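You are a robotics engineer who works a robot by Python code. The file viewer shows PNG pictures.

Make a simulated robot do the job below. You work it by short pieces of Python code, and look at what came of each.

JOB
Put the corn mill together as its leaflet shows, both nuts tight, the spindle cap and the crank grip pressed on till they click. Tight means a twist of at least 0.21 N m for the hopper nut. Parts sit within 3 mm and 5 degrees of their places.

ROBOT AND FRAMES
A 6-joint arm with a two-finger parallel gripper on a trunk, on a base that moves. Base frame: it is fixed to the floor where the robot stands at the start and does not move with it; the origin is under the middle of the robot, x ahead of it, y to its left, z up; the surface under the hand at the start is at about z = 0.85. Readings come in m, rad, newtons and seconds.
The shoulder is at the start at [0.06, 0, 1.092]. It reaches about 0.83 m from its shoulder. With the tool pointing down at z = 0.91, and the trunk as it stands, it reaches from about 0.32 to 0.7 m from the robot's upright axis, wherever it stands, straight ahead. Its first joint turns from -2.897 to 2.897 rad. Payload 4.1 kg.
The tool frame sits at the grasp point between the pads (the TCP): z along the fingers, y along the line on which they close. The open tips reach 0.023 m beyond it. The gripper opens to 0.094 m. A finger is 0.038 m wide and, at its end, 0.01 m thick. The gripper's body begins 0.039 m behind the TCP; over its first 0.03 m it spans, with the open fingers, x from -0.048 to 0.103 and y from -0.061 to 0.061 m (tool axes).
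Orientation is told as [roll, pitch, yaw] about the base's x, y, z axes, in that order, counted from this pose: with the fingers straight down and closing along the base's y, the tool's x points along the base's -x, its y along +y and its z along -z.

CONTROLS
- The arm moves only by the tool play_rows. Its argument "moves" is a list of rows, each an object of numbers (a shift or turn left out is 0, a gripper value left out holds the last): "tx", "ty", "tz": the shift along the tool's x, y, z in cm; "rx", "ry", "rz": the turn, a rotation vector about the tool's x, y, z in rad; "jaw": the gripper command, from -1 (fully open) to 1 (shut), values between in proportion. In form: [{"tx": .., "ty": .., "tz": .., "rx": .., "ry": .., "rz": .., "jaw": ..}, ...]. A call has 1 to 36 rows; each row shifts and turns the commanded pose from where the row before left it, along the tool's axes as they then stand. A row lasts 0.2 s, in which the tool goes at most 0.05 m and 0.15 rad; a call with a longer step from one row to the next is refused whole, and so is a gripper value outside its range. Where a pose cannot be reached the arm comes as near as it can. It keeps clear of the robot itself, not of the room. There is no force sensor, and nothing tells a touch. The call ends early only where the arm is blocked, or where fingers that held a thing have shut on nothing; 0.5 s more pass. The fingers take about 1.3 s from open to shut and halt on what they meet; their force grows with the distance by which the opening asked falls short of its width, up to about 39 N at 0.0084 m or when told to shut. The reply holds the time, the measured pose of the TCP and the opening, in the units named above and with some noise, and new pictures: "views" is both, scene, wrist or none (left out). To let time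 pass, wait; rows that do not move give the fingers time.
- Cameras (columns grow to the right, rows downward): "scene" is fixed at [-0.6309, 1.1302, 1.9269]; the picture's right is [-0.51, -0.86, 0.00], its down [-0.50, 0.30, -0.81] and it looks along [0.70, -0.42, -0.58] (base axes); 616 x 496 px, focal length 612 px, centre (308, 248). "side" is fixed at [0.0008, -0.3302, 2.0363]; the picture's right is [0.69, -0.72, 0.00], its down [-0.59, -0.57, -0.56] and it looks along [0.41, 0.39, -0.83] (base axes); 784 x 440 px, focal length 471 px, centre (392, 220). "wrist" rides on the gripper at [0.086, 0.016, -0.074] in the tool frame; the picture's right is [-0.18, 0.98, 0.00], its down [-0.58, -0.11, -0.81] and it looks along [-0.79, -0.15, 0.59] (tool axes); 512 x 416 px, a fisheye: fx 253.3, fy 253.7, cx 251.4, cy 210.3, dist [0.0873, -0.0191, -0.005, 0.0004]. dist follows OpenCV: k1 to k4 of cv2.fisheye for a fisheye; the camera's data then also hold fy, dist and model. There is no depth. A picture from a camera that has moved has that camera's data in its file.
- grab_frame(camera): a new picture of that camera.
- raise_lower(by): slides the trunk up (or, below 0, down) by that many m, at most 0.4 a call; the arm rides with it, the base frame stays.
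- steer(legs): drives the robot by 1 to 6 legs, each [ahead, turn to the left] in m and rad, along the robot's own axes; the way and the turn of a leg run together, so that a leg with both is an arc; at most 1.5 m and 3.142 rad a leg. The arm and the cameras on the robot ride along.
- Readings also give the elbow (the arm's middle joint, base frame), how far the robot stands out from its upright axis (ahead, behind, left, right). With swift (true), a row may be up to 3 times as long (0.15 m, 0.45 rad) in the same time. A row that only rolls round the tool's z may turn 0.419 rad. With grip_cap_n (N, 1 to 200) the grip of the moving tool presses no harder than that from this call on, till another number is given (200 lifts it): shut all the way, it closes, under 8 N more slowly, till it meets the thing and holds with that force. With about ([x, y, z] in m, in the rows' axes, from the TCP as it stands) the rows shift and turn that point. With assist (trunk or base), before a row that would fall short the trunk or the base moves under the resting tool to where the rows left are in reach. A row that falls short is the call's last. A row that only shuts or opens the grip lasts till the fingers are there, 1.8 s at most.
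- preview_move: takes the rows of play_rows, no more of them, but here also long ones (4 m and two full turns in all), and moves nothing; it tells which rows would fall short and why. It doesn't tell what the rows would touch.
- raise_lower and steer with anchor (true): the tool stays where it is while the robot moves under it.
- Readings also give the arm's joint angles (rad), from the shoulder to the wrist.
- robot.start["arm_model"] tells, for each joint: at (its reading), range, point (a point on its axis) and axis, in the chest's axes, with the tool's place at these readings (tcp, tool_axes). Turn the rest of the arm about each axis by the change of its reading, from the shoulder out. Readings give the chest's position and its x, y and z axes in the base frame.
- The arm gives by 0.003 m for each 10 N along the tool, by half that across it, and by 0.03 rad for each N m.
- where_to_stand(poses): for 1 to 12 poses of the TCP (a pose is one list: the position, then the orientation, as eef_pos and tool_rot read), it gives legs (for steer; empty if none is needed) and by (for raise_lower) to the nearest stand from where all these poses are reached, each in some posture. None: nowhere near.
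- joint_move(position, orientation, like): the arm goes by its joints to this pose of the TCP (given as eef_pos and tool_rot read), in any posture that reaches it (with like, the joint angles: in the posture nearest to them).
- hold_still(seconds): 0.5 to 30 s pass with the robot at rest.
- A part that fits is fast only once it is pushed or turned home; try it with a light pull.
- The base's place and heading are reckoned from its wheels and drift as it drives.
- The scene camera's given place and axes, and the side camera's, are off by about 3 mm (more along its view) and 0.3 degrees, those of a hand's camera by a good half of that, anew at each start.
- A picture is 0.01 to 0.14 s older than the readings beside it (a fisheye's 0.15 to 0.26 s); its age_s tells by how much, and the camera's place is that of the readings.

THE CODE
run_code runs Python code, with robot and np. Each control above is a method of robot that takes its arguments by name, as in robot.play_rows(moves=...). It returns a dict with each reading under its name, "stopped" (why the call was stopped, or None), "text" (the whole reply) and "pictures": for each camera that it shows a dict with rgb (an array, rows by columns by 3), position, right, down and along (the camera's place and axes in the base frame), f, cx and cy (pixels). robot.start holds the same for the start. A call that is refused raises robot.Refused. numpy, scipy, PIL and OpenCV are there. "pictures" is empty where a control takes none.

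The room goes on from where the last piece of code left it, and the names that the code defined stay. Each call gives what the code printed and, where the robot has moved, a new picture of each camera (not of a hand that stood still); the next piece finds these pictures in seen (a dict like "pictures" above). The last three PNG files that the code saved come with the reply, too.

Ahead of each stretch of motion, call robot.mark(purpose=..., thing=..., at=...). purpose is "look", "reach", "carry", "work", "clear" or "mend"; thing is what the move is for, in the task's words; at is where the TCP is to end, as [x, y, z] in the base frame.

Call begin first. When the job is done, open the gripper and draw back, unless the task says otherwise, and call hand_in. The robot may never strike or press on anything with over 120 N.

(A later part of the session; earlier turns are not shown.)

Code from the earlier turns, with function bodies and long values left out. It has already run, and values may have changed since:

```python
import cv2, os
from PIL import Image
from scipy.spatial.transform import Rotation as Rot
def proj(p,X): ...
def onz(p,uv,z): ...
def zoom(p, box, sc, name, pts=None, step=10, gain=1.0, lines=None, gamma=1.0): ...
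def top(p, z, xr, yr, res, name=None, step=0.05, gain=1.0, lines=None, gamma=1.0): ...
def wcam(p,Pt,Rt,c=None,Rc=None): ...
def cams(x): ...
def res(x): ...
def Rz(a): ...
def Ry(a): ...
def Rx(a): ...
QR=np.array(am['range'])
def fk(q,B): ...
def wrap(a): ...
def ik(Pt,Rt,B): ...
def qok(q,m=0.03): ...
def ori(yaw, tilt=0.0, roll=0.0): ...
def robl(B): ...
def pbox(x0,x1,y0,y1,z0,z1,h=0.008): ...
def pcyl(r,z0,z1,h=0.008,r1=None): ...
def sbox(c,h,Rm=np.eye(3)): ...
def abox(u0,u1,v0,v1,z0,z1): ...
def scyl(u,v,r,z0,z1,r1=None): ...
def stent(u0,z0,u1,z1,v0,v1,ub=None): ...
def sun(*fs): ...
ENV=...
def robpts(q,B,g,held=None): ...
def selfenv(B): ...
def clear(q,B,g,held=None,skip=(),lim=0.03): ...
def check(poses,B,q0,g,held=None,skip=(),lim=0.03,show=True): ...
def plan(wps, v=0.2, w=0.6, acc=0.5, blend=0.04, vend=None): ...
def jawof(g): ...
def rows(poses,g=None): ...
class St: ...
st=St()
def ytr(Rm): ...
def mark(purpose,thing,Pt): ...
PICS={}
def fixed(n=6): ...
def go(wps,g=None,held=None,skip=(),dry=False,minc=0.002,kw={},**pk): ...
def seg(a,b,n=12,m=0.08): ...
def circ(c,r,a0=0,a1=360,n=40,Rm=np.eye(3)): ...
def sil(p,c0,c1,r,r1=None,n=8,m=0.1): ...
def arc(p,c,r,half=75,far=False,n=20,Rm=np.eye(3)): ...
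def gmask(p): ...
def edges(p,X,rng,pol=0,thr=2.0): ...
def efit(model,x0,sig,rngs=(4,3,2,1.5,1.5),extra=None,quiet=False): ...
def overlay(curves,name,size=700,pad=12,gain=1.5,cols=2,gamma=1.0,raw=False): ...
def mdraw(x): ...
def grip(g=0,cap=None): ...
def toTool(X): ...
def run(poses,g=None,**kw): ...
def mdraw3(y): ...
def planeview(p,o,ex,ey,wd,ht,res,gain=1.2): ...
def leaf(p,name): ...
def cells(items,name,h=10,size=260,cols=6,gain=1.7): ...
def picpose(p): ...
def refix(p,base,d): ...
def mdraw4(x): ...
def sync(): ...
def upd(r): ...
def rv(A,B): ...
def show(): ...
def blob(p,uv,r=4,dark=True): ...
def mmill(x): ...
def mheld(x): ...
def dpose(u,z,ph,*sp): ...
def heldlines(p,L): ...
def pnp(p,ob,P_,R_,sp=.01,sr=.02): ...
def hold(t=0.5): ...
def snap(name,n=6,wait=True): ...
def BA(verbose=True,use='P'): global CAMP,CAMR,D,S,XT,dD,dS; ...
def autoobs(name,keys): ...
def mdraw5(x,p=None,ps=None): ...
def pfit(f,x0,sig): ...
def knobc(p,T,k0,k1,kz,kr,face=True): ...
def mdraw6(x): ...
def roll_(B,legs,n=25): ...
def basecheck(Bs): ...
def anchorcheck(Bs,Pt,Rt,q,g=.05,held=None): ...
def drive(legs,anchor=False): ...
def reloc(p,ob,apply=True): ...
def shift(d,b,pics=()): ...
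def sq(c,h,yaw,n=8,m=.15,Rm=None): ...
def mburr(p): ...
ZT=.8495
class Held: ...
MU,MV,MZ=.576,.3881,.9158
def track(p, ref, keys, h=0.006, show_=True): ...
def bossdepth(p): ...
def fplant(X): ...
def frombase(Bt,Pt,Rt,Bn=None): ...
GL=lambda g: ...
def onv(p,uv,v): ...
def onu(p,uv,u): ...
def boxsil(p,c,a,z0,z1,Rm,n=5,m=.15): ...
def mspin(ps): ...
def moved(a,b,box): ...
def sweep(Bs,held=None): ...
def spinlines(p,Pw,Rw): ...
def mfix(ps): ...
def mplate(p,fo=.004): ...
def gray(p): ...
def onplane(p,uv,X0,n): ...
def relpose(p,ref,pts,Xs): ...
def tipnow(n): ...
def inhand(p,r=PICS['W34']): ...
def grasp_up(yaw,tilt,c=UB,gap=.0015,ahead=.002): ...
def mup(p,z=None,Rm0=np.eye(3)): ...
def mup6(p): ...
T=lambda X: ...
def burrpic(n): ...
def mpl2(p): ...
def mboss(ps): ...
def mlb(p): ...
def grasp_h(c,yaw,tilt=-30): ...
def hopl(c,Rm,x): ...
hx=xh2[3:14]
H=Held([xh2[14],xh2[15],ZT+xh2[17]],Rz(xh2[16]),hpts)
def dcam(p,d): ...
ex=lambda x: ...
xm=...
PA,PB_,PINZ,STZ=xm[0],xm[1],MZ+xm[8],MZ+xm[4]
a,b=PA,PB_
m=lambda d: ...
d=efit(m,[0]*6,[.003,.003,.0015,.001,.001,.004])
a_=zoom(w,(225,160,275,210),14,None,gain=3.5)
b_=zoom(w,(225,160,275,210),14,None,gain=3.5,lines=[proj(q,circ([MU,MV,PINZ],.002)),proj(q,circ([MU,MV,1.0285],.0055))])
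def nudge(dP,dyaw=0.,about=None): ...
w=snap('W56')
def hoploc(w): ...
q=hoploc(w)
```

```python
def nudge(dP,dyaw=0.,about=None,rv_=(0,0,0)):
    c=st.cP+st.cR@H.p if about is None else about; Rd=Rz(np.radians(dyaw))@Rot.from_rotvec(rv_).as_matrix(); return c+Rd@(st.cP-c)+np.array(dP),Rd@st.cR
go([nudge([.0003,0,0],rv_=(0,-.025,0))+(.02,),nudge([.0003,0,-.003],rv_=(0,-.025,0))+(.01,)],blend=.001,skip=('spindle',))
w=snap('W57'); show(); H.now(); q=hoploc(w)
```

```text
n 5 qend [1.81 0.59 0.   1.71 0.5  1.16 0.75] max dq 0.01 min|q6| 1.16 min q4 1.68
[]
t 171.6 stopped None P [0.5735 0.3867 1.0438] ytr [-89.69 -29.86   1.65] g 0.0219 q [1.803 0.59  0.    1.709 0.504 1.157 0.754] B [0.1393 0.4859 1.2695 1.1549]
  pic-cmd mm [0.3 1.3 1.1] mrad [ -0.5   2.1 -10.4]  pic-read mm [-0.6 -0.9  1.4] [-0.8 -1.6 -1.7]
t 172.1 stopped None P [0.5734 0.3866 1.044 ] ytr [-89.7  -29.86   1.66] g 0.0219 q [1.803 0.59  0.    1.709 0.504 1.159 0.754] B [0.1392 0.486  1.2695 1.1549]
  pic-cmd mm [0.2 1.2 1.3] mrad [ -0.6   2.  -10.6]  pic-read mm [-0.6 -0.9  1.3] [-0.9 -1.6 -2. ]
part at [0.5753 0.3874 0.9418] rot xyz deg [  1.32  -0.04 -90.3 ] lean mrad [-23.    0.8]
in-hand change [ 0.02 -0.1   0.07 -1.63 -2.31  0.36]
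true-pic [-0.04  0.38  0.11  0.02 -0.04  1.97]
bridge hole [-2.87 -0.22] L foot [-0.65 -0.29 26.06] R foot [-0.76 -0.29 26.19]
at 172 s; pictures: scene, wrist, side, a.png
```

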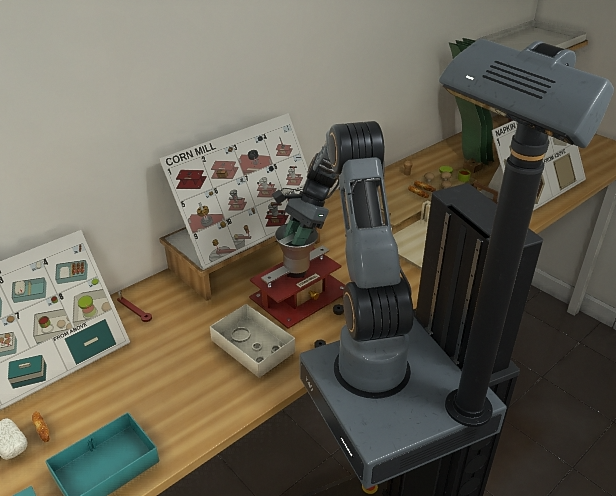

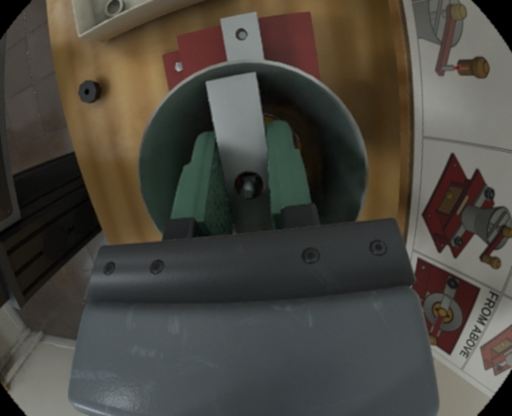

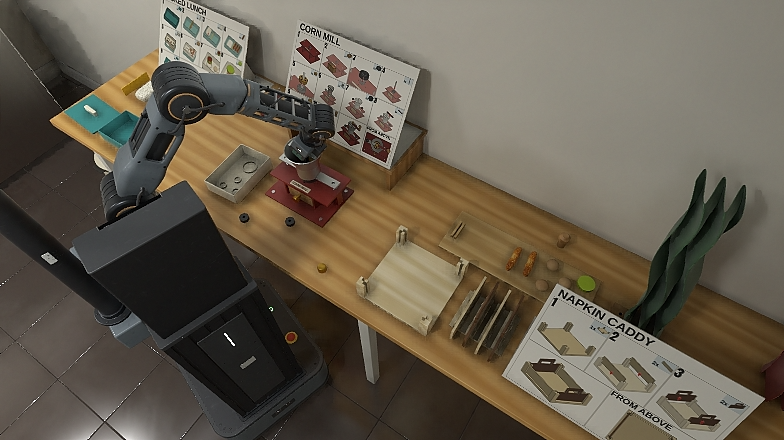

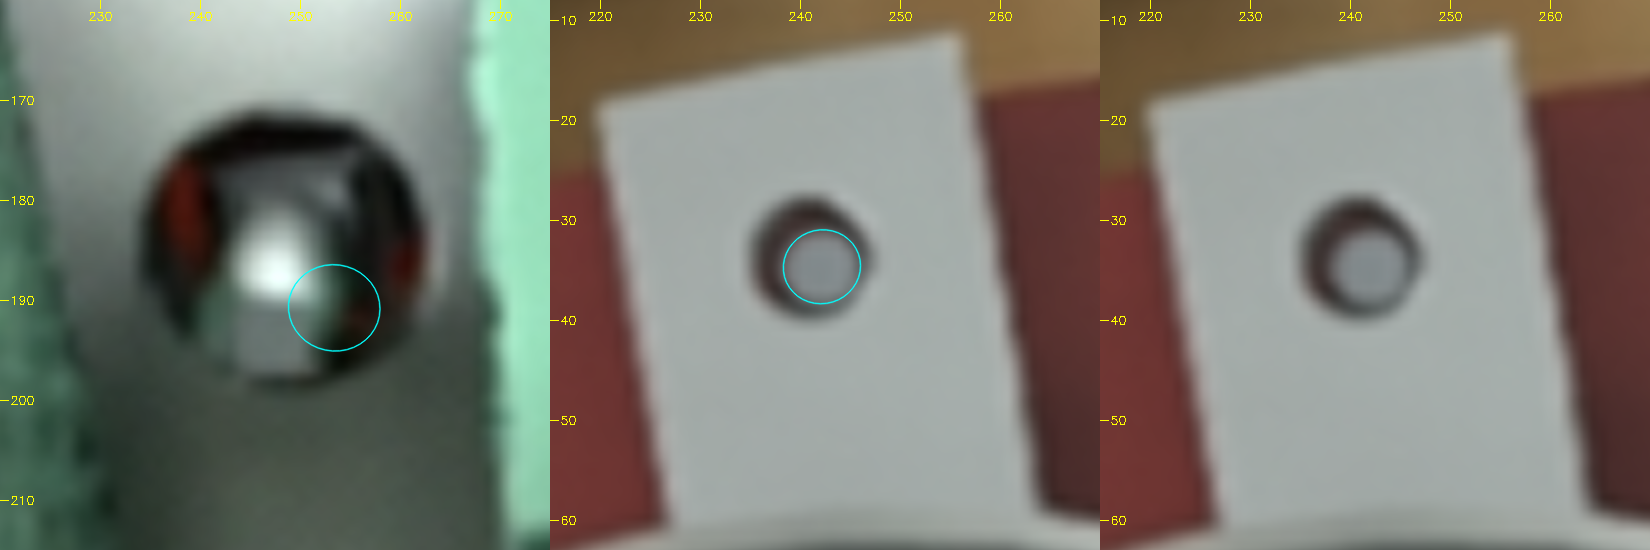

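```python
go([nudge([.0005,.0001,-.001])+(.01,),nudge([.0005,.0001,-.009])+(.015,)],blend=.001,skip=('spindle','studs','boss')); H.now()
if (st.P-st.cP)[2]<.003:
    go([nudge([0,0,-.009],rv_=(0,.025,0))+(.025,),nudge([0,0,-.02],rv_=(0,.025,0))+(.02,)],blend=.003,skip=('spindle','studs','boss'))
w=snap('W58'); show(); H.now(); q=hoploc(w)
```

```text
n 5 qend [1.81 0.61 0.   1.71 0.51 1.14 0.74] max dq 0.01 min|q6| 1.14 min q4 1.71
[]
t 173.2 stopped None P [0.5731 0.3867 1.0354] ytr [-89.61 -29.92   1.63] g 0.0219 q [1.803 0.607 0.    1.71  0.51  1.141 0.745] B [0.1393 0.4858 1.2695 1.1549]
  pic-cmd mm [-0.6  1.2  1.7] mrad [ 0.6  2.4 -9. ]  pic-read mm [-1.6 -0.2  1.4] [ 0.3 -1.3 -0.3]
part at [0.575  0.3876 0.9332] rot xyz deg [  1.3    0.03 -90.2 ] lean mrad [-22.6  -0.4]
n 6 qend [1.8  0.66 0.   1.69 0.5  1.12 0.74] max dq 0.02 min|q6| 1.12 min q4 1.69
[]
t 174.4 stopped None P [0.5759 0.3858 1.0193] ytr [-90.4  -29.93   0.09] g 0.0219 q [1.798 0.654 0.    1.686 0.499 1.133 0.756] B [0.1384 0.4863 1.2695 1.1553]
  pic-cmd mm [-0.3  0.3  5.6] mrad [ 0.5  0.7 -9.4]  pic-read mm [-1.4 -1.2  0. ] [-2.6  0.4 -1.2]
t 174.9 stopped None P [0.576  0.3858 1.0193] ytr [-90.4  -29.93   0.1 ] g 0.0219 q [1.798 0.653 0.    1.686 0.499 1.134 0.756] B [0.1384 0.4863 1.2695 1.155 ]
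  pic-cmd mm [-0.3  0.3  5.6] mrad [ 0.5  0.6 -9.3]  pic-read mm [-1.4 -1.2  0. ] [-2.6  0.2 -1.1]
part at [0.5755 0.3867 0.9171] rot xyz deg [ -0.03   0.03 -90.22] lean mrad [ 0.6 -0.5]
in-hand change [ 0.06 -0.03 -0.17 -1.26 -1.13  1.23]
true-pic [ 0.25  0.64  0.63  0.03 -0.01  0.58]
bridge hole [-0.23 -0.77] L foot [-0.22 -0.72  1.98] R foot [-0.34 -0.71  1.88]
at 175 s; pictures: scene, wrist, side, a.png
```

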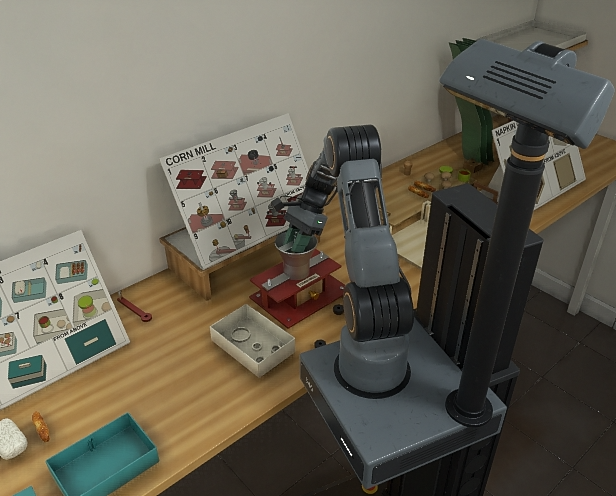

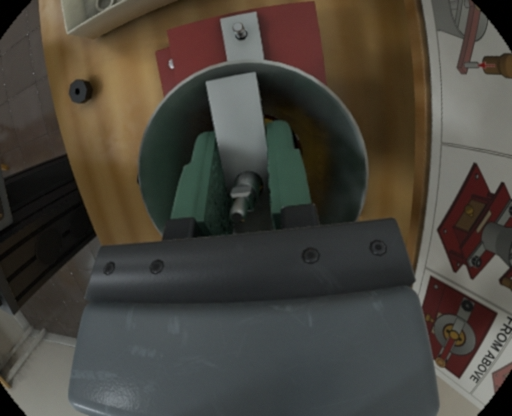

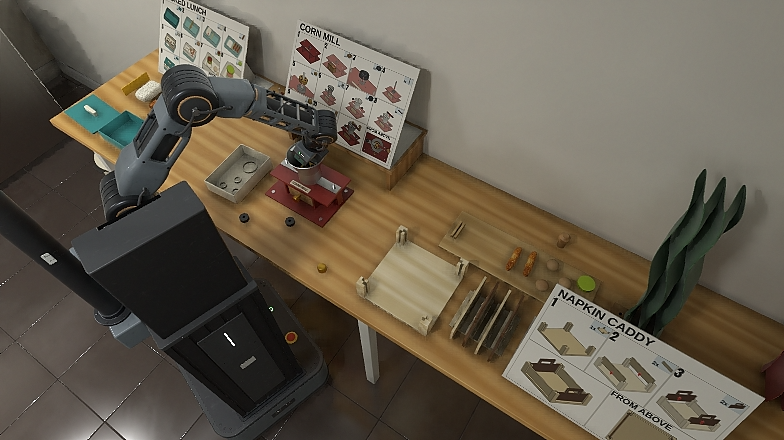

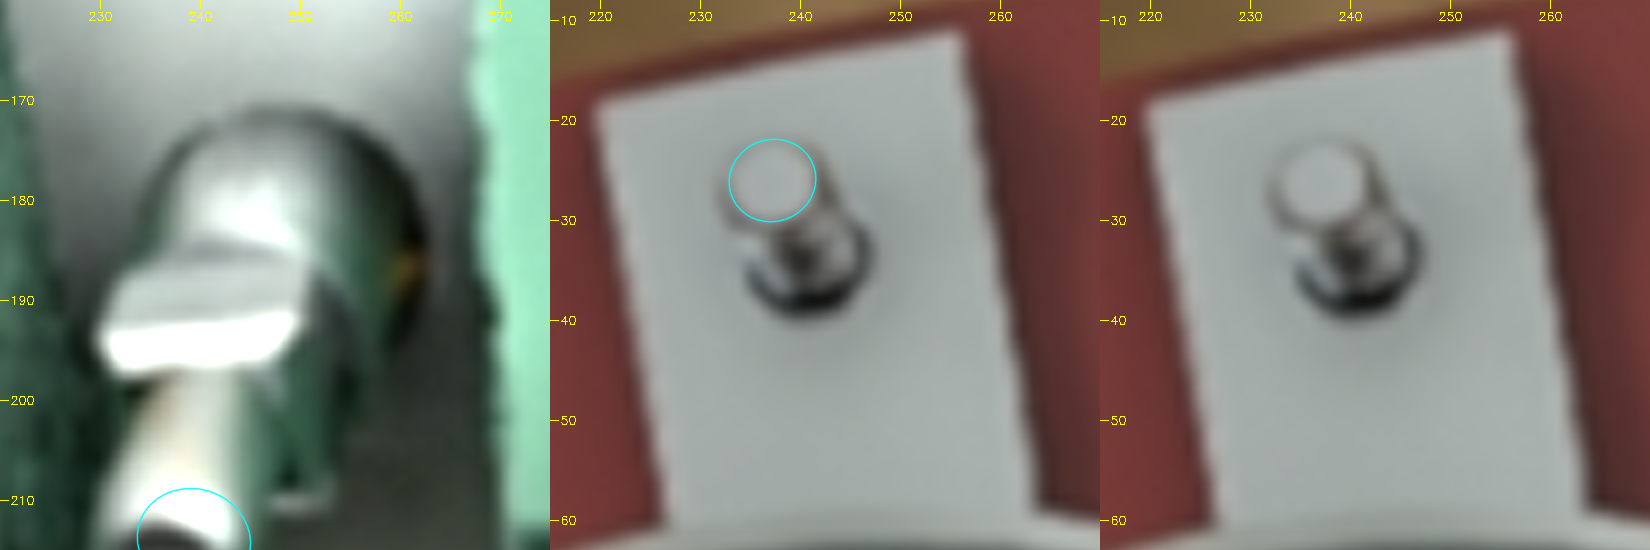

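```python
ENV['hopper']=sun(scyl(MU,MV,.035,MZ,MZ+.042),scyl(MU,MV,.035,MZ+.04,MZ+.101,.0568)); ENV['feet']=abox(MU-.014,MU+.014,MV-.108,MV+.108,MZ,MZ+.004); ENV.pop('boss')
print([ (j['range']) for j in robot.start['arm_model']['joints']] if 'joints' in robot.start['arm_model'] else robot.start['arm_model'])
print(st.r['text'])
```

```text
{'at': [0.23789, -0.00925, 0.0, 1.66382, -0.00017, 1.4872, -0.23789], 'range': [[-2.86234, 2.86234], [-1.46608, 2.05949], [0.0, 0.0], [0.03491, 2.56563], [-2.86234, 2.86234], [-2.00713, 2.00713], [-3.00197, 3.00197]], 'point': [[0.06, 0.0, -0.1608], [0.06, 0.0, 0.0001], [0.0592, 0.0002, 0.0937], [0.0924, -0.0079, 0.3126], [0.1997, -0.0339, 0.3397], [0.4216, -0.0877, 0.3205], [0.4216, -0.0877, 0.2505]], 'axis': [[0.0, 0.0, -1.0], [0.2356, 0.9718, 0.0], [0.0, 0.0, 0.0], [0.2356, 0.9718, 0.0], [0.9684, -0.2348, -0.0836], [0.2356, 0.9718, -0.0001], [-0.0001, 0.0, -1.0]], 'slides': [False, False, False, False, False, False, False], 'tcp': [0.4215, -0.0877, 0.1435], 'tool_axes': [[-1.0, 0.0, 0.0001], [0.0, 1.0, 0.0], [-0.0001, 0.0, -1.0]]}
time_s: 174.9
eef_pos: [0.4921, 0.5072, 1.0193]
tool_rot: [0.002, 0.525, -1.371]
grip_width: 0.0219
joint angles: [1.798, 0.653, 0.0, 1.686, 0.499, 1.134, 0.756]
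elbow: [0.2545, 0.5031, 1.3798]
trunk travel left (down, up): [-0.585, 0.005]
robot x, y, heading: [0.0447, 0.5154, 1.474]
stands out: [0.261, 0.259, 0.292, 0.529]
chest position: [0.0421, 0.5149, 1.155]
chest axes: [[0.0978, 0.9952, -0.0001], [-0.9952, 0.0978, -0.0006], [-0.0006, 0.0001, 1.0]]
at 175 s; pictures: none, as the robot has not moved
```

```python
SL=T((0,.092,0)); SR=T((0,-.092,0))
def grasp_n(c,yaw,tilt,gap=.002,ahead=.001):
    R=ori(yaw,tilt); f=R[:,2]*[1,1,0]; f/=np.linalg.norm(f); return np.array(c)+[0,0,gap]-f*ahead-R@[.019*np.sign(tilt),0,.023],R
route=roll_(st.B,[[-.222,0],[-.225,np.radians(25)],[-.52,0]])
stands={'home':route[0],'b11':route[12],'b22':route[25],'b33':route[37],'b45':route[50]}
print({k:np.round(v,3).tolist() for k,v in stands.items()})
def feas(c,tilt,B,yaws,g=.04,mc=.004,skip=('feet','studs','nut1','nut2'),zs=(.004,.024)):
    out={}
    for br in (0,1):
        s=''
        for y in yaws:
            ch='.'
            for z in zs:
                Pt,Rt=grasp_n(np.array(c)+[0,0,z],y,tilt); sol=ik(Pt,Rt,B)
                if not sol: ch='R'; break
                q=sol[br]
                bad=[i for i in (0,1,3,4,5,6) if not QR[i,0]+.03<=q[i]<=QR[i,1]-.03]
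                if bad: ch=str(bad[0]+1); break
                cl={k:v for k,v in clear(q,B,g,None,skip,mc).items() if not (k[0]=='fing' and k[1]=='table')}
                if cl: ch=min(cl,key=cl.get)[1][0]; break
                if abs(q[5])<.2: ch='S'
            s+=ch
        out[br]=s
    return out
import time; t0=time.time()
for nm,c,pt in (('L',SL,-90),('R',SR,90)):
    for tilt in (-60,-45,-35,40):
        yaws=pt+(180 if tilt<0 else 0)+np.arange(120,-121,-10)
        for k in ('home','b22','b45'):
            o=feas(c,tilt,stands[k],yaws); print(nm,tilt,k.ljust(4),o[0],' ',o[1],yaws[0])
print(time.time()-t0)
```

```text
{'home': [0.138, 0.486, 1.27, 1.155], 'b11': [0.107, 0.385, 1.27, 1.155], 'b22': [0.072, 0.274, 1.27, 1.155], 'b33': [0.051, 0.169, 1.479, 1.155], 'b45': [0.054, 0.052, 1.706, 1.155]}
L -60 home hhh55...........ccccccccc   777777777.......cccc55555 210
L -60 b22  h55h...........6RRRRRRRR6   7777...........6RRRRRRRR6 210
L -60 b45  5hhh....RRRRRRRRRRRRRRRRR   7hhh....RRRRRRRRRRRRRRRRR 210
L -45 home hhh55h.............hhhhhh   hh7777.............555555 210
L -45 b22  h55hhh.............ccchhh   h77hhh...........555555hh 210
L -45 b45  hhhhhh...RRRRRRRRRRRRRRRR   hhhhhh...RRRRRRRRRRRRRRRR 210
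L -35 home hhhh5hh...........hhhhhhh   hhhh7hh...........h555555 210
L -35 b22  h5hhhhh...........hhhhhhh   hhhhhhh.........55555555h 210
L -35 b45  hhhhhhh..RRRRRRRRRRRRRRRR   5hhhhhh..RRRRRRRRRRRRRRRR 210
L 40 home hhh557h.........rrrrr777h   hhhhhhh.........rrr555555 30
L 40 b22  h5hhhhh.........rr777rrhh   hhhhhhh.........5555555hh 30
L 40 b45  hhhhhhh..RRRRRRRRRRRRRRRR   hhhhhhh..RRRRRRRRRRRRRRRR 30
R -60 home ccc6RRRRR66..........hhh5   ccc6RRRRR66..........h777 390
R -60 b22  66RRRR66c............55hh   66RRRR66c..........77777h 390
R -60 b45  RRRRRRRR...........55hhhh   RRRRRRRR..........777hhhh 390
R -45 home hhhcccc............hhhhh5   hhh5555555.........hhhhh7 390
R -45 b22  hhhhhh.............hh55hh   h555555............hh77hh 390
R -45 b45  RRRRRRR............5hhhhh   RRRRRRR............7hhhhh 390
R -35 home hhhhhhh...........hhhhhh5   hhh5555555........hhhhhh7 390
R -35 b22  hhhhhhh...........hhh5hhh   55555555..........hhhhhhh 390
R -35 b45  RRRRhhh...........hhhhhhh   RRRR5hh...........hhhhhhh 390
R 40 home hrrrr777..........hhhhhh5   hrr5555555........hhhhhhh 210
R 40 b22  hr777rrr..........hhh55hh   5555555r..........hhhhhhh 210
R 40 b45  RRRRRRrr..........h5hhhhh   RRRRRRrr..........hhhhhhh 210
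7.2304112911224365
at 175 s; pictures: none, as the robot has not moved
```

```python
yaws=np.arange(180,-180,-10); print(' '*17+''.join('|' if y%90==0 else ' ' for y in yaws))
for nm,c in (('nut1',[.4361,.3628,ZT]),('nut2',[.3713,.4877,ZT]),('cap ',[.367,.19,ZT])):
    for tilt in (-46,):
        for k in stands:
            o=feas(c,tilt,stands[k],yaws,g=.045,zs=(0,.06),skip=(nm.strip(),)); print(nm,tilt,k.ljust(7),o[0],' ',o[1])
ims=[]
for k in ('W44','W48','W52','W58','W16','W19','W23'):
    for c in ([.4361,.3628],[.3713,.4877]):
        p=PICS[k]; uv=proj(p,[*c,.866])[0]
        if 10<uv[0]<500 and 5<uv[1]<400 and gmask(p)[int(uv[1]),int(uv[0])]==0:
            im=top(p,.866,(c[0]-.025,c[0]+.025),(c[1]-.025,c[1]+.025),.000125,gain=2.5,step=.01); im=cv2.resize(im,(400,400)); cv2.putText(im,k,(300,390),0,1,(0,255,0),2); ims.append(im)
while len(ims)%4: ims.append(ims[0]*0)
Image.fromarray(np.vstack([np.hstack(ims[i:i+4]) for i in range(0,len(ims),4)])).save('a.png')
```

```text
|        |        |        |        
nut1 -46 home    44444444..dddhhhhhhhhhhmmm...ccccccc   774444777777dhhhhhh555555m...ccc7777
nut1 -46 b11     444444....dddhhhhhhhhhmmmm.......444   44444477777ddhhh7555555mmm...7777744
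nut1 -46 b22     444.......dddhhhhhhhhhmmmm.......444   4777777...dddhh555555hmmmm...7777774
nut1 -46 b33     ..........dddhhhhhhhhhmmmm.......555   7777......ddd5555555hhmmmm...7777777
nut1 -46 b45     ..........dddhhhhhhhhhmmmm......55..   ..........dd555555hhhhmmmm....777777
nut2 -46 home    444444444tttttttttthhhhh.....4444444   444444444t77777775555557777777444444
nut2 -46 b11     44444pttttttttttttthhhhh....44444444   44444pt77777775555555777777744444444
nut2 -46 b22     44...tttttttttttttthhhhh.....4444444   447777tttttt5555555hhhhh.77774444444
nut2 -46 b33     .....tttttttttttttthhhhh.......555t.   7....tttttt5555555thhhhh....77777777
nut2 -46 b45     .....tttttttttttttthhhh........55.t.   .....ttttt5555555tthhhh.......777.t.
cap  -46 home    ccccc555...............ccccccccccccc   cc777777777..........5555555cccccccc
cap  -46 b11     cccc5544.................ccccccccccc   777777777777........555555cccccccc77
cap  -46 b22     44444444........................c.44   444444447777.....75555557.....777744
cap  -46 b33     444444..........................4444   4444447777......5555557.....77777444
cap  -46 b45     444............................44444   4777777.......555555.......777777444
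at 175 s; pictures: a.png
```

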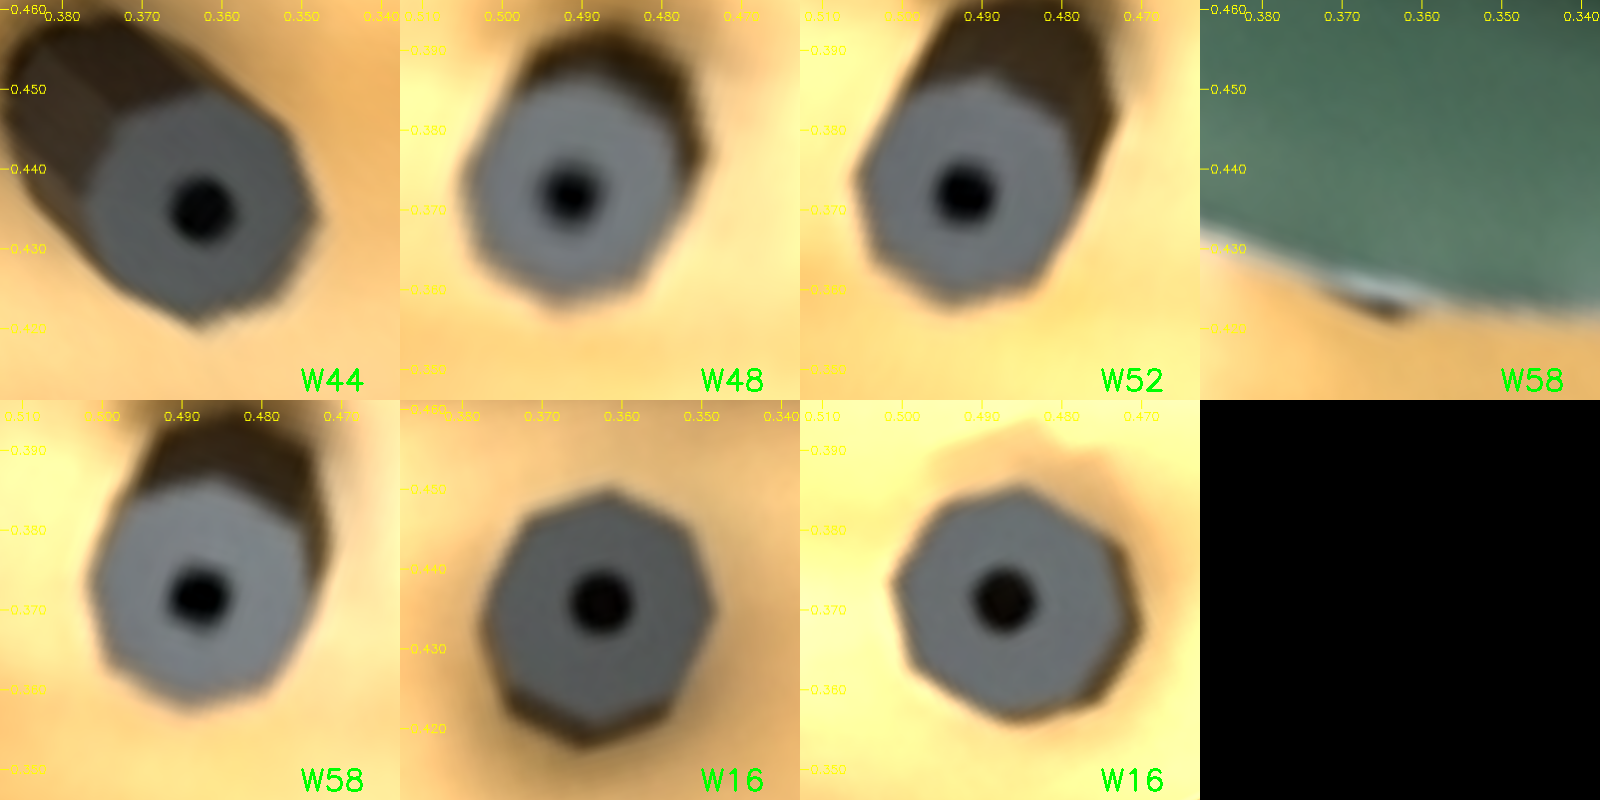

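```python
def octl(c,R,yaw,n=6,m=.2,Rm=np.eye(3)):
    v=[np.array(c)+Rm@[R*np.cos(yaw+k*np.pi/4+np.pi/8),R*np.sin(yaw+k*np.pi/4+np.pi/8),0] for k in range(9)]; return [seg(v[i],v[i+1],n,m) for i in range(8)]
def mnut(p): return lambda x:[(p,l) for l in octl(x[:3],x[4],x[3])+[circ(x[:3],x[5],n=16)]]
N=[]
for c,y in (([.4359,.3625,.866],18.5),([.3712,.4872,.866],13.5)):
    x=efit(mnut(PICS['W16']),[*c,np.radians(y),.0147,.004],[.002,.002,.0002,.1,.001,.001]); print(np.degrees(x[3])); N.append(x)
for nm,x,ys in (('nut1',N[0],(108.5,-71.5,-116.5,63.5)),('nut2',N[1],(-76.5,))):
    for y in ys:
        for tilt in (-45,-50):
            print(nm,y,tilt,end=' '); check([grasp_n([x[0],x[1],ZT+z],y,tilt) for z in (.06,0)],st.B,st.q if y<0 else np.array([1.3,.5,0,2.3,-1,1,-1.]),.04,skip=(nm,'table'),lim=.015)
for nm,c,yaws in (('L',SL,np.arange(170,9,-5)),('R',SR,np.arange(-10,-171,-5))):
    for tilt in (-45,-48,-52): print(nm,tilt,feas(c,tilt,st.B,yaws,g=.04,mc=.005)[0],yaws[0])
```

```text
fit [0.43549, 0.36262, 0.866, 0.33369, 0.0148, 0.00381] 
  sd [0.00013, 0.00012, 0.0002, 0.03613, 0.0001, 0.00014] n 58 med px 0.09
19.118987567666363
fit [0.37085, 0.48561, 0.866, 0.23693, 0.01611, 0.00363] 
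  sd [0.00015, 0.00015, 0.0002, 0.03819, 0.00012, 0.00029] n 55 med px 0.38
13.574925264678889
nut1 108.5 -45 limit at 0 [ 1.5109  0.5541  0.      2.5452 -2.0981  0.7634 -0.0517]
n 2 qend [ 1.51  0.81  0.    2.46 -2.23  0.85  0.14] max dq 1.1 min|q6| 0.76 min q4 2.46
[(('fing', 'mill'), (0.0103, 1))]
nut1 108.5 -50 limit at 0 [ 1.4648  0.6014  0.      2.5518 -2.0974  0.8785  0.0132]
n 2 qend [ 1.46  0.85  0.    2.45 -2.2   0.96  0.18] max dq 1.1 min|q6| 0.88 min q4 2.45
[(('fing', 'mill'), (0.0106, 1))]
nut1 -71.5 -45 n 2 qend [2.03 0.97 0.   1.78 0.37 1.15 0.2 ] max dq 0.52 min|q6| 1.15 min q4 1.78
[(('body', 'mill'), (0.0068, 1)), (('fing', 'mill'), (0.0097, 1))]
nut1 -71.5 -50 n 2 qend [2.04 1.02 0.   1.71 0.38 1.25 0.19] max dq 0.53 min|q6| 1.25 min q4 1.71
[(('body', 'mill'), (0.0031, 1)), (('fing', 'mill'), (0.0093, 1))]
nut1 -116.5 -45 n 2 qend [2.2  0.87 0.   2.05 0.94 0.9  0.25] max dq 0.44 min|q6| 0.9 min q4 2.05
[(('elb', 'column'), (0.0002, 1)), (('fing', 'mill'), (0.011, 1)), (('upa', 'column'), (0.0115, 1))]
nut1 -116.5 -50 n 2 qend [2.23 0.92 0.   2.01 0.94 0.99 0.22] max dq 0.43 min|q6| 0.99 min q4 2.01
[(('elb', 'column'), (-0.0035, 1)), (('upa', 'column'), (0.0051, 1)), (('fing', 'mill'), (0.0116, 1))]
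nut1 63.5 -45 n 2 qend [ 1.46  0.85  0.    2.15 -1.17  0.83 -0.19] max dq 0.66 min|q6| 0.83 min q4 2.15
[(('body', 'drawer'), (-0.0036, 1)), (('body', 'mill'), (-0.0001, 1)), (('wrist', 'hopper'), (0.0039, 1)), (('fing', 'drawer'), (0.0067, 1)), (('fing', 'mill'), (0.0102, 1)), (('bodyC', 'mill'), (0.0129, 1)), (('flan', 'mill'), (0.014, 1))]
nut1 63.5 -50 n 2 qend [ 1.43  0.89  0.    2.12 -1.16  0.92 -0.16] max dq 0.71 min|q6| 0.92 min q4 2.12
[(('body', 'drawer'), (-0.0056, 1)), (('body', 'mill'), (-0.0026, 1)), (('fing', 'drawer'), (0.0032, 1)), (('wrist', 'hopper'), (0.0053, 1)), (('flan', 'mill'), (0.0082, 1)), (('fing', 'mill'), (0.0095, 1)), (('bodyC', 'mill'), (0.0117, 1)), (('body', 'hopper'), (0.0141, 0))]
nut2 -76.5 -45 n 2 qend [1.91 0.82 0.   2.27 0.66 0.82 0.04] max dq 0.66 min|q6| 0.82 min q4 2.27
[(('fing', 'tray'), (0.0122, 1))]
nut2 -76.5 -50 n 2 qend [1.94 0.87 0.   2.22 0.64 0.92 0.04] max dq 0.63 min|q6| 0.92 min q4 2.22
[(('fing', 'tray'), (0.0146, 1))]
L -45 55hh..........................hhh 170
L -48 55h.........................ccccc 170
L -52 55........................ccccccc 170
R -45 cccccc........................hhh -10
R -48 ccccccc.......................hhh -10
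R -52 c66666666......................hh -10
at 175 s; pictures: none, as the robot has not moved
```

```python
n1=np.array([N[0][0],N[0][1],ZT]); Pg,Rg=grasp_n(n1,-71,-45)
c0=(st.cP.copy(),st.cR.copy()); st.cP=c0[0]+[0,0,.004]
wp=[(st.cP+[0,0,.085],st.cR,.15),(Pg+[-.004,0,.19],ori(-76,-42),.2),(Pg+[-.001,0,.04],Rg,.15)]
pk=dict(g=.04,blend=[.025,.08],v=.2)
go(wp,dry=True,**pk); go(wp,dry=True,skip=('hopper',),**pk)
ps=plan([(st.cP,st.cR)]+wp,blend=[.025,.08]); check(ps[3:],st.B,st.q,.04)
st.cP,st.cR=c0
```

```text
n 15 qend [2.03 0.86 0.   1.83 0.36 1.21 0.22] max dq 0.12 min|q6| 1.13 min q4 1.65
[(('fing', 'hopper'), (-0.0285, 0)), (('fing', 'spindle'), (0.0047, 0)), (('body', 'spindle'), (0.0111, 0)), (('body', 'mill'), (0.0212, 14)), (('body', 'hopper'), (0.0217, 0)), (('fing', 'nut1'), (0.0248, 14)), (('bodyC', 'hopper'), (0.0258, 0)), (('elb', 'column'), (0.0285, 13)), (('fing', 'drawer'), (0.0294, 14))]
n 15 qend [2.03 0.86 0.   1.83 0.36 1.21 0.22] max dq 0.12 min|q6| 1.13 min q4 1.65
[(('fing', 'spindle'), (0.0047, 0)), (('body', 'spindle'), (0.0111, 0)), (('body', 'mill'), (0.0212, 14)), (('fing', 'nut1'), (0.0248, 14)), (('elb', 'column'), (0.0285, 13)), (('fing', 'drawer'), (0.0294, 14))]
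n 12 qend [2.03 0.86 0.   1.83 0.36 1.21 0.22] max dq 0.12 min|q6| 1.21 min q4 1.65
[(('fing', 'spindle'), (0.0149, 0)), (('body', 'mill'), (0.0212, 11)), (('fing', 'nut1'), (0.0248, 11)), (('elb', 'column'), (0.0285, 10)), (('fing', 'drawer'), (0.0294, 11))]
at 175 s; pictures: none, as the robot has not moved
```

```python
mark('clear','hopper',wp[0][0])
run([(st.cP,st.cR),(st.cP+[0,0,.004],st.cR)]); grip(.04)
mark('reach','hopper nut',Pg)
go(wp,skip=('hopper',),**pk)
w=snap('W59'); show()
m=mnut(w); c=N[0].copy(); x=efit(m,c,[.003,.003,.0002,.1,.001,.001]); print(np.degrees(x[3])); overlay(m(x),'a.png',gain=2,raw=True,size=600)
S,D=fixed(10); ims=[]
for p in (S,D):
    c=proj(p,[MU,MV,.975])[0]; ims.append(zoom(p,(c[0]-40,c[1]-40,c[0]+40,c[1]+40),10,None,gain=1.3))
Image.fromarray(np.hstack([cv2.resize(i,(700,700)) for i in ims])).save('c.png')
```

```text
t 175.3 stopped None P [0.576  0.3858 1.0193] ytr [-90.4  -29.93   0.1 ] g 0.0219 q [1.798 0.649 0.    1.689 0.499 1.133 0.756] B [0.139  0.486  1.2695 1.1547]
  pic-cmd mm [-0.3  0.3  1.6] mrad [ 0.5  0.6 -9.3]  pic-read mm [-1.4 -1.2  0. ] [-2.6  0.2 -1.1]
t 176.1 stopped None P [0.5759 0.3856 1.0192] ytr [-90.41 -29.93   0.1 ] g 0.0399 q [1.798 0.651 0.    1.689 0.499 1.133 0.756] B [0.139  0.486  1.2695 1.1549]
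  pic-cmd mm [-0.3  0.1  1.5] mrad [ 0.6  0.5 -9.5]  pic-read mm [-1.5 -1.1  0. ] [-2.5  0.2 -1.3]
n 15 qend [2.03 0.85 0.   1.83 0.36 1.2  0.22] max dq 0.12 min|q6| 1.13 min q4 1.66
[(('body', 'spindle'), (0.0111, 0)), (('fing', 'spindle'), (0.0137, 2)), (('body', 'mill'), (0.0212, 14)), (('fing', 'nut1'), (0.0248, 14)), (('elb', 'column'), (0.0284, 14)), (('fing', 'drawer'), (0.0294, 14))]
t 179.3 stopped None P [0.4349 0.36   0.922 ] ytr [-71.1  -45.08   0.47] g 0.0399 q [2.028 0.848 0.    1.841 0.365 1.201 0.216] B [0.1391 0.4859 1.2695 1.155 ]
  pic-cmd mm [-0.8  1.   0.8] mrad [ 3.2 -5.1 -7.6]  pic-read mm [-0.7 -0.3 -1.1] [-2.6 -2.6 -2. ]
t 179.8 stopped None P [0.435  0.36   0.9224] ytr [-71.13 -44.98   0.48] g 0.0399 q [2.028 0.846 0.    1.843 0.365 1.199 0.216] B [0.139  0.486  1.2695 1.155 ]
  pic-cmd mm [-0.8  1.   1.2] mrad [ 1.5 -5.7 -8.2]  pic-read mm [-0.6 -0.3 -1.1] [-0.7 -1.2  1.1]
fit [0.43573, 0.36449, 0.866, 0.33178, 0.01488, 0.00405] 
  sd [6e-05, 7e-05, 0.0002, 0.02105, 6e-05, 0.0001] n 61 med px 0.12
19.009618324487512
at 180 s; pictures: scene, wrist, side, a.png, c.png
```

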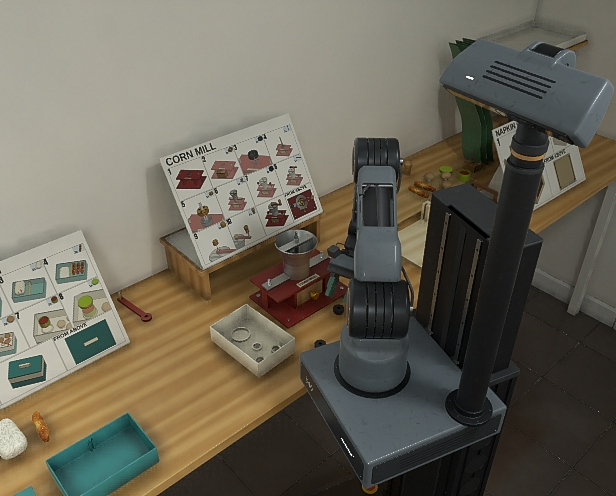

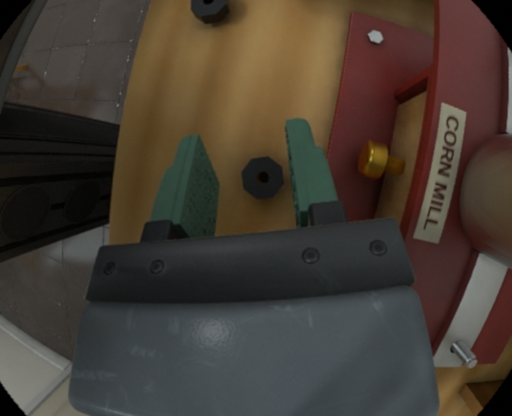

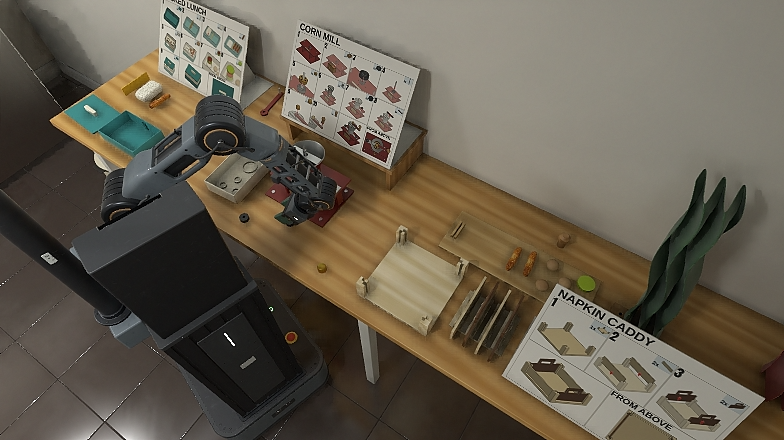

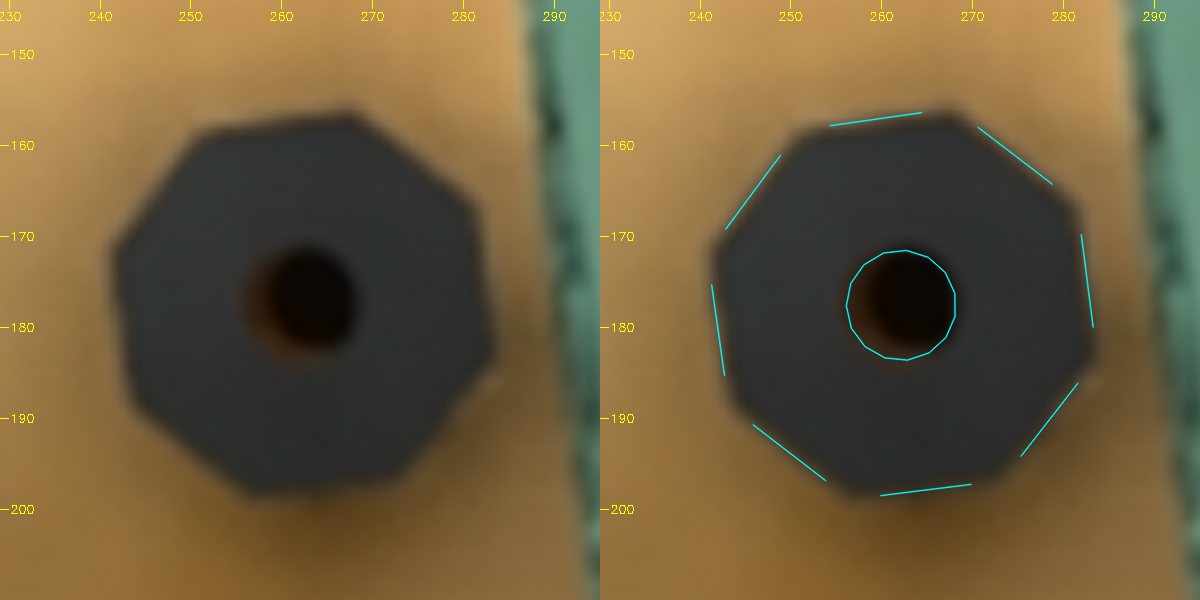

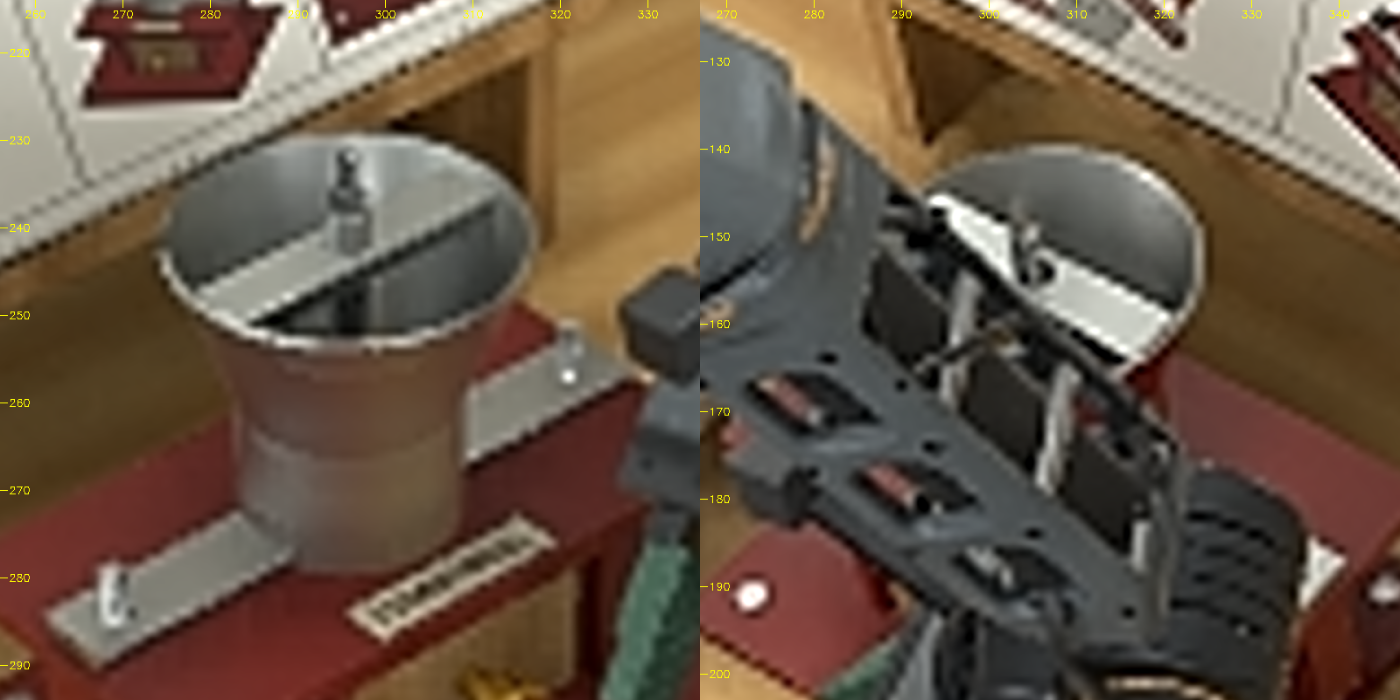

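```python
n1=np.array([x[0],x[1],ZT]); Pg,Rg=grasp_n(n1,-71,-45)
go([(Pg+[.0003,-.0008,.012],Rg,.08),(Pg+[.0003,-.0008,-.0005],Rg,.04)],blend=.008,skip=('table',))
print(toTool(n1), st.P+st.R@[-.019,0,.023])
grip(0); w=snap('W60'); show()
c=np.r_[x[:3]-st.R[:,1]*toTool(x[:3])[1],x[3:]]; m=mnut(w); x2=efit(m,c,[.003,.003,.0002,.1,.001,.001]); print(np.degrees(x2[3]),toTool(x2[:3])); overlay(m(x2),'a.png',gain=2.5,raw=True,size=600)
```

```text
n 6 qend [2.02 0.97 0.   1.78 0.37 1.15 0.2 ] max dq 0.04 min|q6| 1.15 min q4 1.78
[(('fing', 'nut1'), (0.0044, 5)), (('body', 'mill'), (0.0056, 5)), (('fing', 'mill'), (0.0091, 5)), (('body', 'drawer'), (0.0203, 4)), (('flan', 'mill'), (0.0203, 5)), (('fing', 'drawer'), (0.0236, 4)), (('bodyC', 'mill'), (0.0243, 5)), (('elb', 'column'), (0.0284, 0))]
t 181.3 stopped None P [0.436  0.3633 0.8812] ytr [-71.3  -44.98   0.43] g 0.0399 q [2.021 0.96  0.    1.794 0.38  1.138 0.194] B [0.139  0.486  1.2695 1.155 ]
  pic-cmd mm [-1.2  3.2  0.5] mrad [  1.3  -5.1 -10.5]  pic-read mm [-0.2  0.5  0.2] [-0.8 -0.6 -1.2]
[-0.0215 -0.0001  0.0233] [0.4353 0.366  0.8515]
t 182.2 stopped None P [0.4359 0.3632 0.8811] ytr [-71.3  -44.97   0.43] g 0.0285 q [2.023 0.96  0.    1.794 0.38  1.138 0.194] B [0.139  0.486  1.2695 1.155 ]
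  pic-cmd mm [-1.4  3.1  0.4] mrad [  1.2  -5.2 -10.6]  pic-read mm [-0.3  0.5  0.2] [-1.  -0.7 -1.3]
t 182.7 stopped None P [0.4359 0.3632 0.8811] ytr [-71.3  -44.97   0.43] g 0.0285 q [2.023 0.96  0.    1.794 0.38  1.138 0.194] B [0.139  0.486  1.2695 1.155 ]
  pic-cmd mm [-1.4  3.1  0.4] mrad [  1.3  -5.2 -10.6]  pic-read mm [-0.3  0.5  0.2] [-0.9 -0.7 -1.3]
fit [0.43496, 0.36528, 0.866, 0.31214, 0.01495, 0.00416] 
  sd [8e-05, 7e-05, 0.0002, 0.02399, 7e-05, 8e-05] n 47 med px 0.15
17.884066518151617 [-0.0091 -0.0003  0.0123]
at 183 s; pictures: scene, wrist, side, a.png
```

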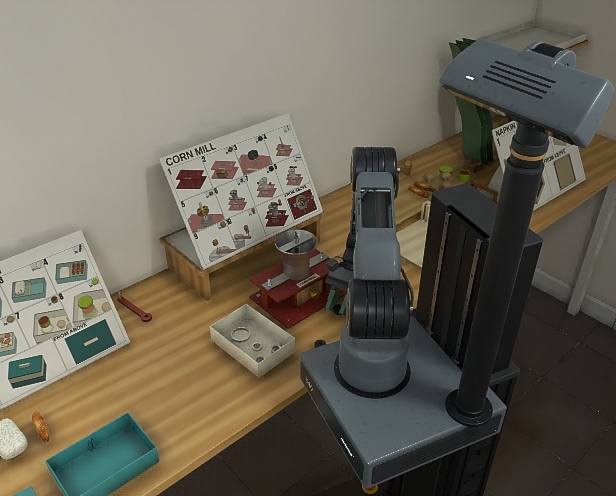

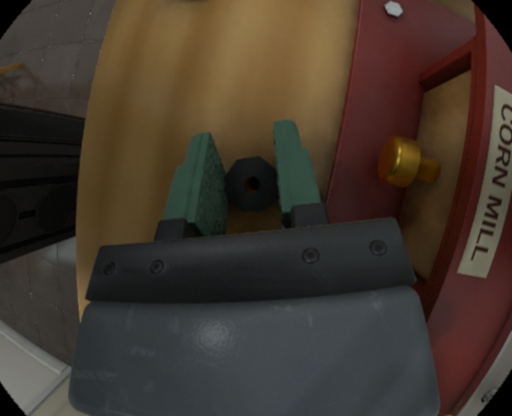

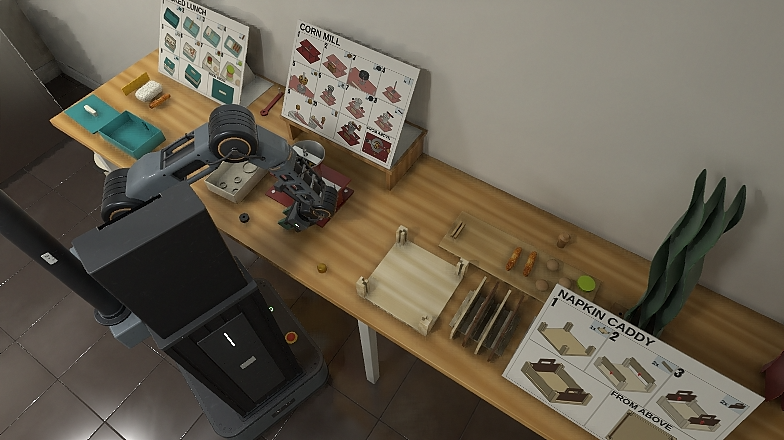

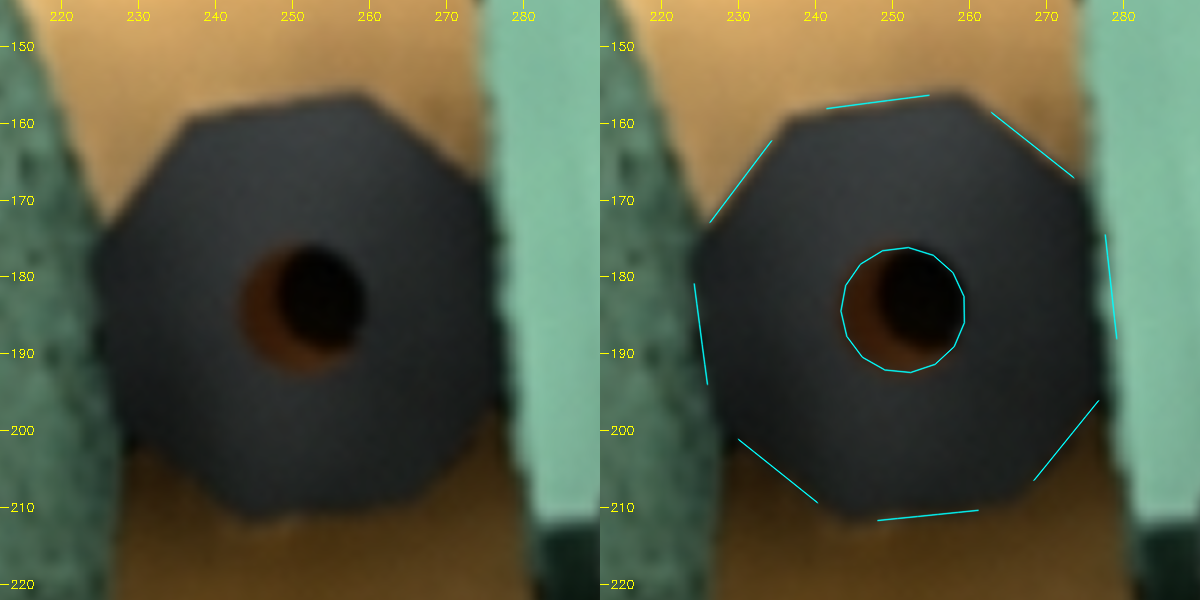

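```python
npts=pcyl(.015,0,.017,.005); ENV.pop('nut1')
H=Held([x2[0],x2[1],ZT],Rz(np.radians(ytr(st.R)[0])),npts); NH=.0165
mark('carry','hopper nut',H.at([SR[0],SR[1],.94],-42)[0])
wp=[(st.cP+[-.008,-.012,.075],st.cR,.12),H.at([.47,.29,.975],-58,.15),H.at([SR[0],SR[1]-.001,.975],-42,.15),H.at([SR[0],SR[1]-.001,.9445],-42,.06)]
go(wp,held=H.pts,skip=('table',),blend=[.03,.04,.02],v=.15)
w=snap('W61'); show(); H.now()
zoom(w,(200,135,300,235),9,'a.png',gain=2,lines=[proj(w,circ([SR[0],SR[1],STZ],.003))])
```

```text
n 15 qend [1.85 1.18 0.   0.91 0.12 1.82 0.14] max dq 0.16 min|q6| 1.15 min q4 0.91
[(('held', 'studs'), (0.0035, 14)), (('body', 'mill'), (0.0056, 0)), (('fing', 'hopper'), (0.0064, 11)), (('fing', 'studs'), (0.0112, 14)), (('fing', 'mill'), (0.0125, 0)), (('body', 'drawer'), (0.0203, 0)), (('flan', 'mill'), (0.0203, 0)), (('body', 'hopper'), (0.0203, 14)), (('elb', 'column'), (0.0235, 4)), (('bodyC', 'mill'), (0.0243, 0)), (('held', 'mill'), (0.0244, 0)), (('held', 'feet'), (0.0247, 14)), (('fing', 'feet'), (0.0265, 14)), (('wrist', 'cornleaf'), (0.0265, 14)), (('fing', 'drawer'), (0.0293, 0))]
t 185.9 stopped None P [0.5764 0.2951 0.976 ] ytr [-42.42 -44.92   0.65] g 0.0285 q [1.845 1.176 0.    0.929 0.129 1.813 0.147] B [0.1391 0.4859 1.2695 1.155 ]
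  pic-cmd mm [-1.2  1.4 -0.1] mrad [  1.4  -2.4 -10. ]  pic-read mm [-1.2 -0.5  0.3] [ 0.  -1.4  0.2]
t 186.4 stopped None P [0.5764 0.2951 0.9761] ytr [-42.44 -44.91   0.64] g 0.0285 q [1.845 1.175 0.    0.929 0.129 1.813 0.147] B [0.1391 0.486  1.2695 1.155 ]
  pic-cmd mm [-1.2  1.4 -0. ] mrad [  1.2  -2.5 -10.3]  pic-read mm [-1.2 -0.6  0.3] [-0.1 -1.4 -0.1]
part at [0.5746 0.2965 0.9445] rot xyz deg [  0.15  -0.06 -42.59] lean mrad [-2.5 -1.2]
at 186 s; pictures: scene, wrist, side, a.png
```

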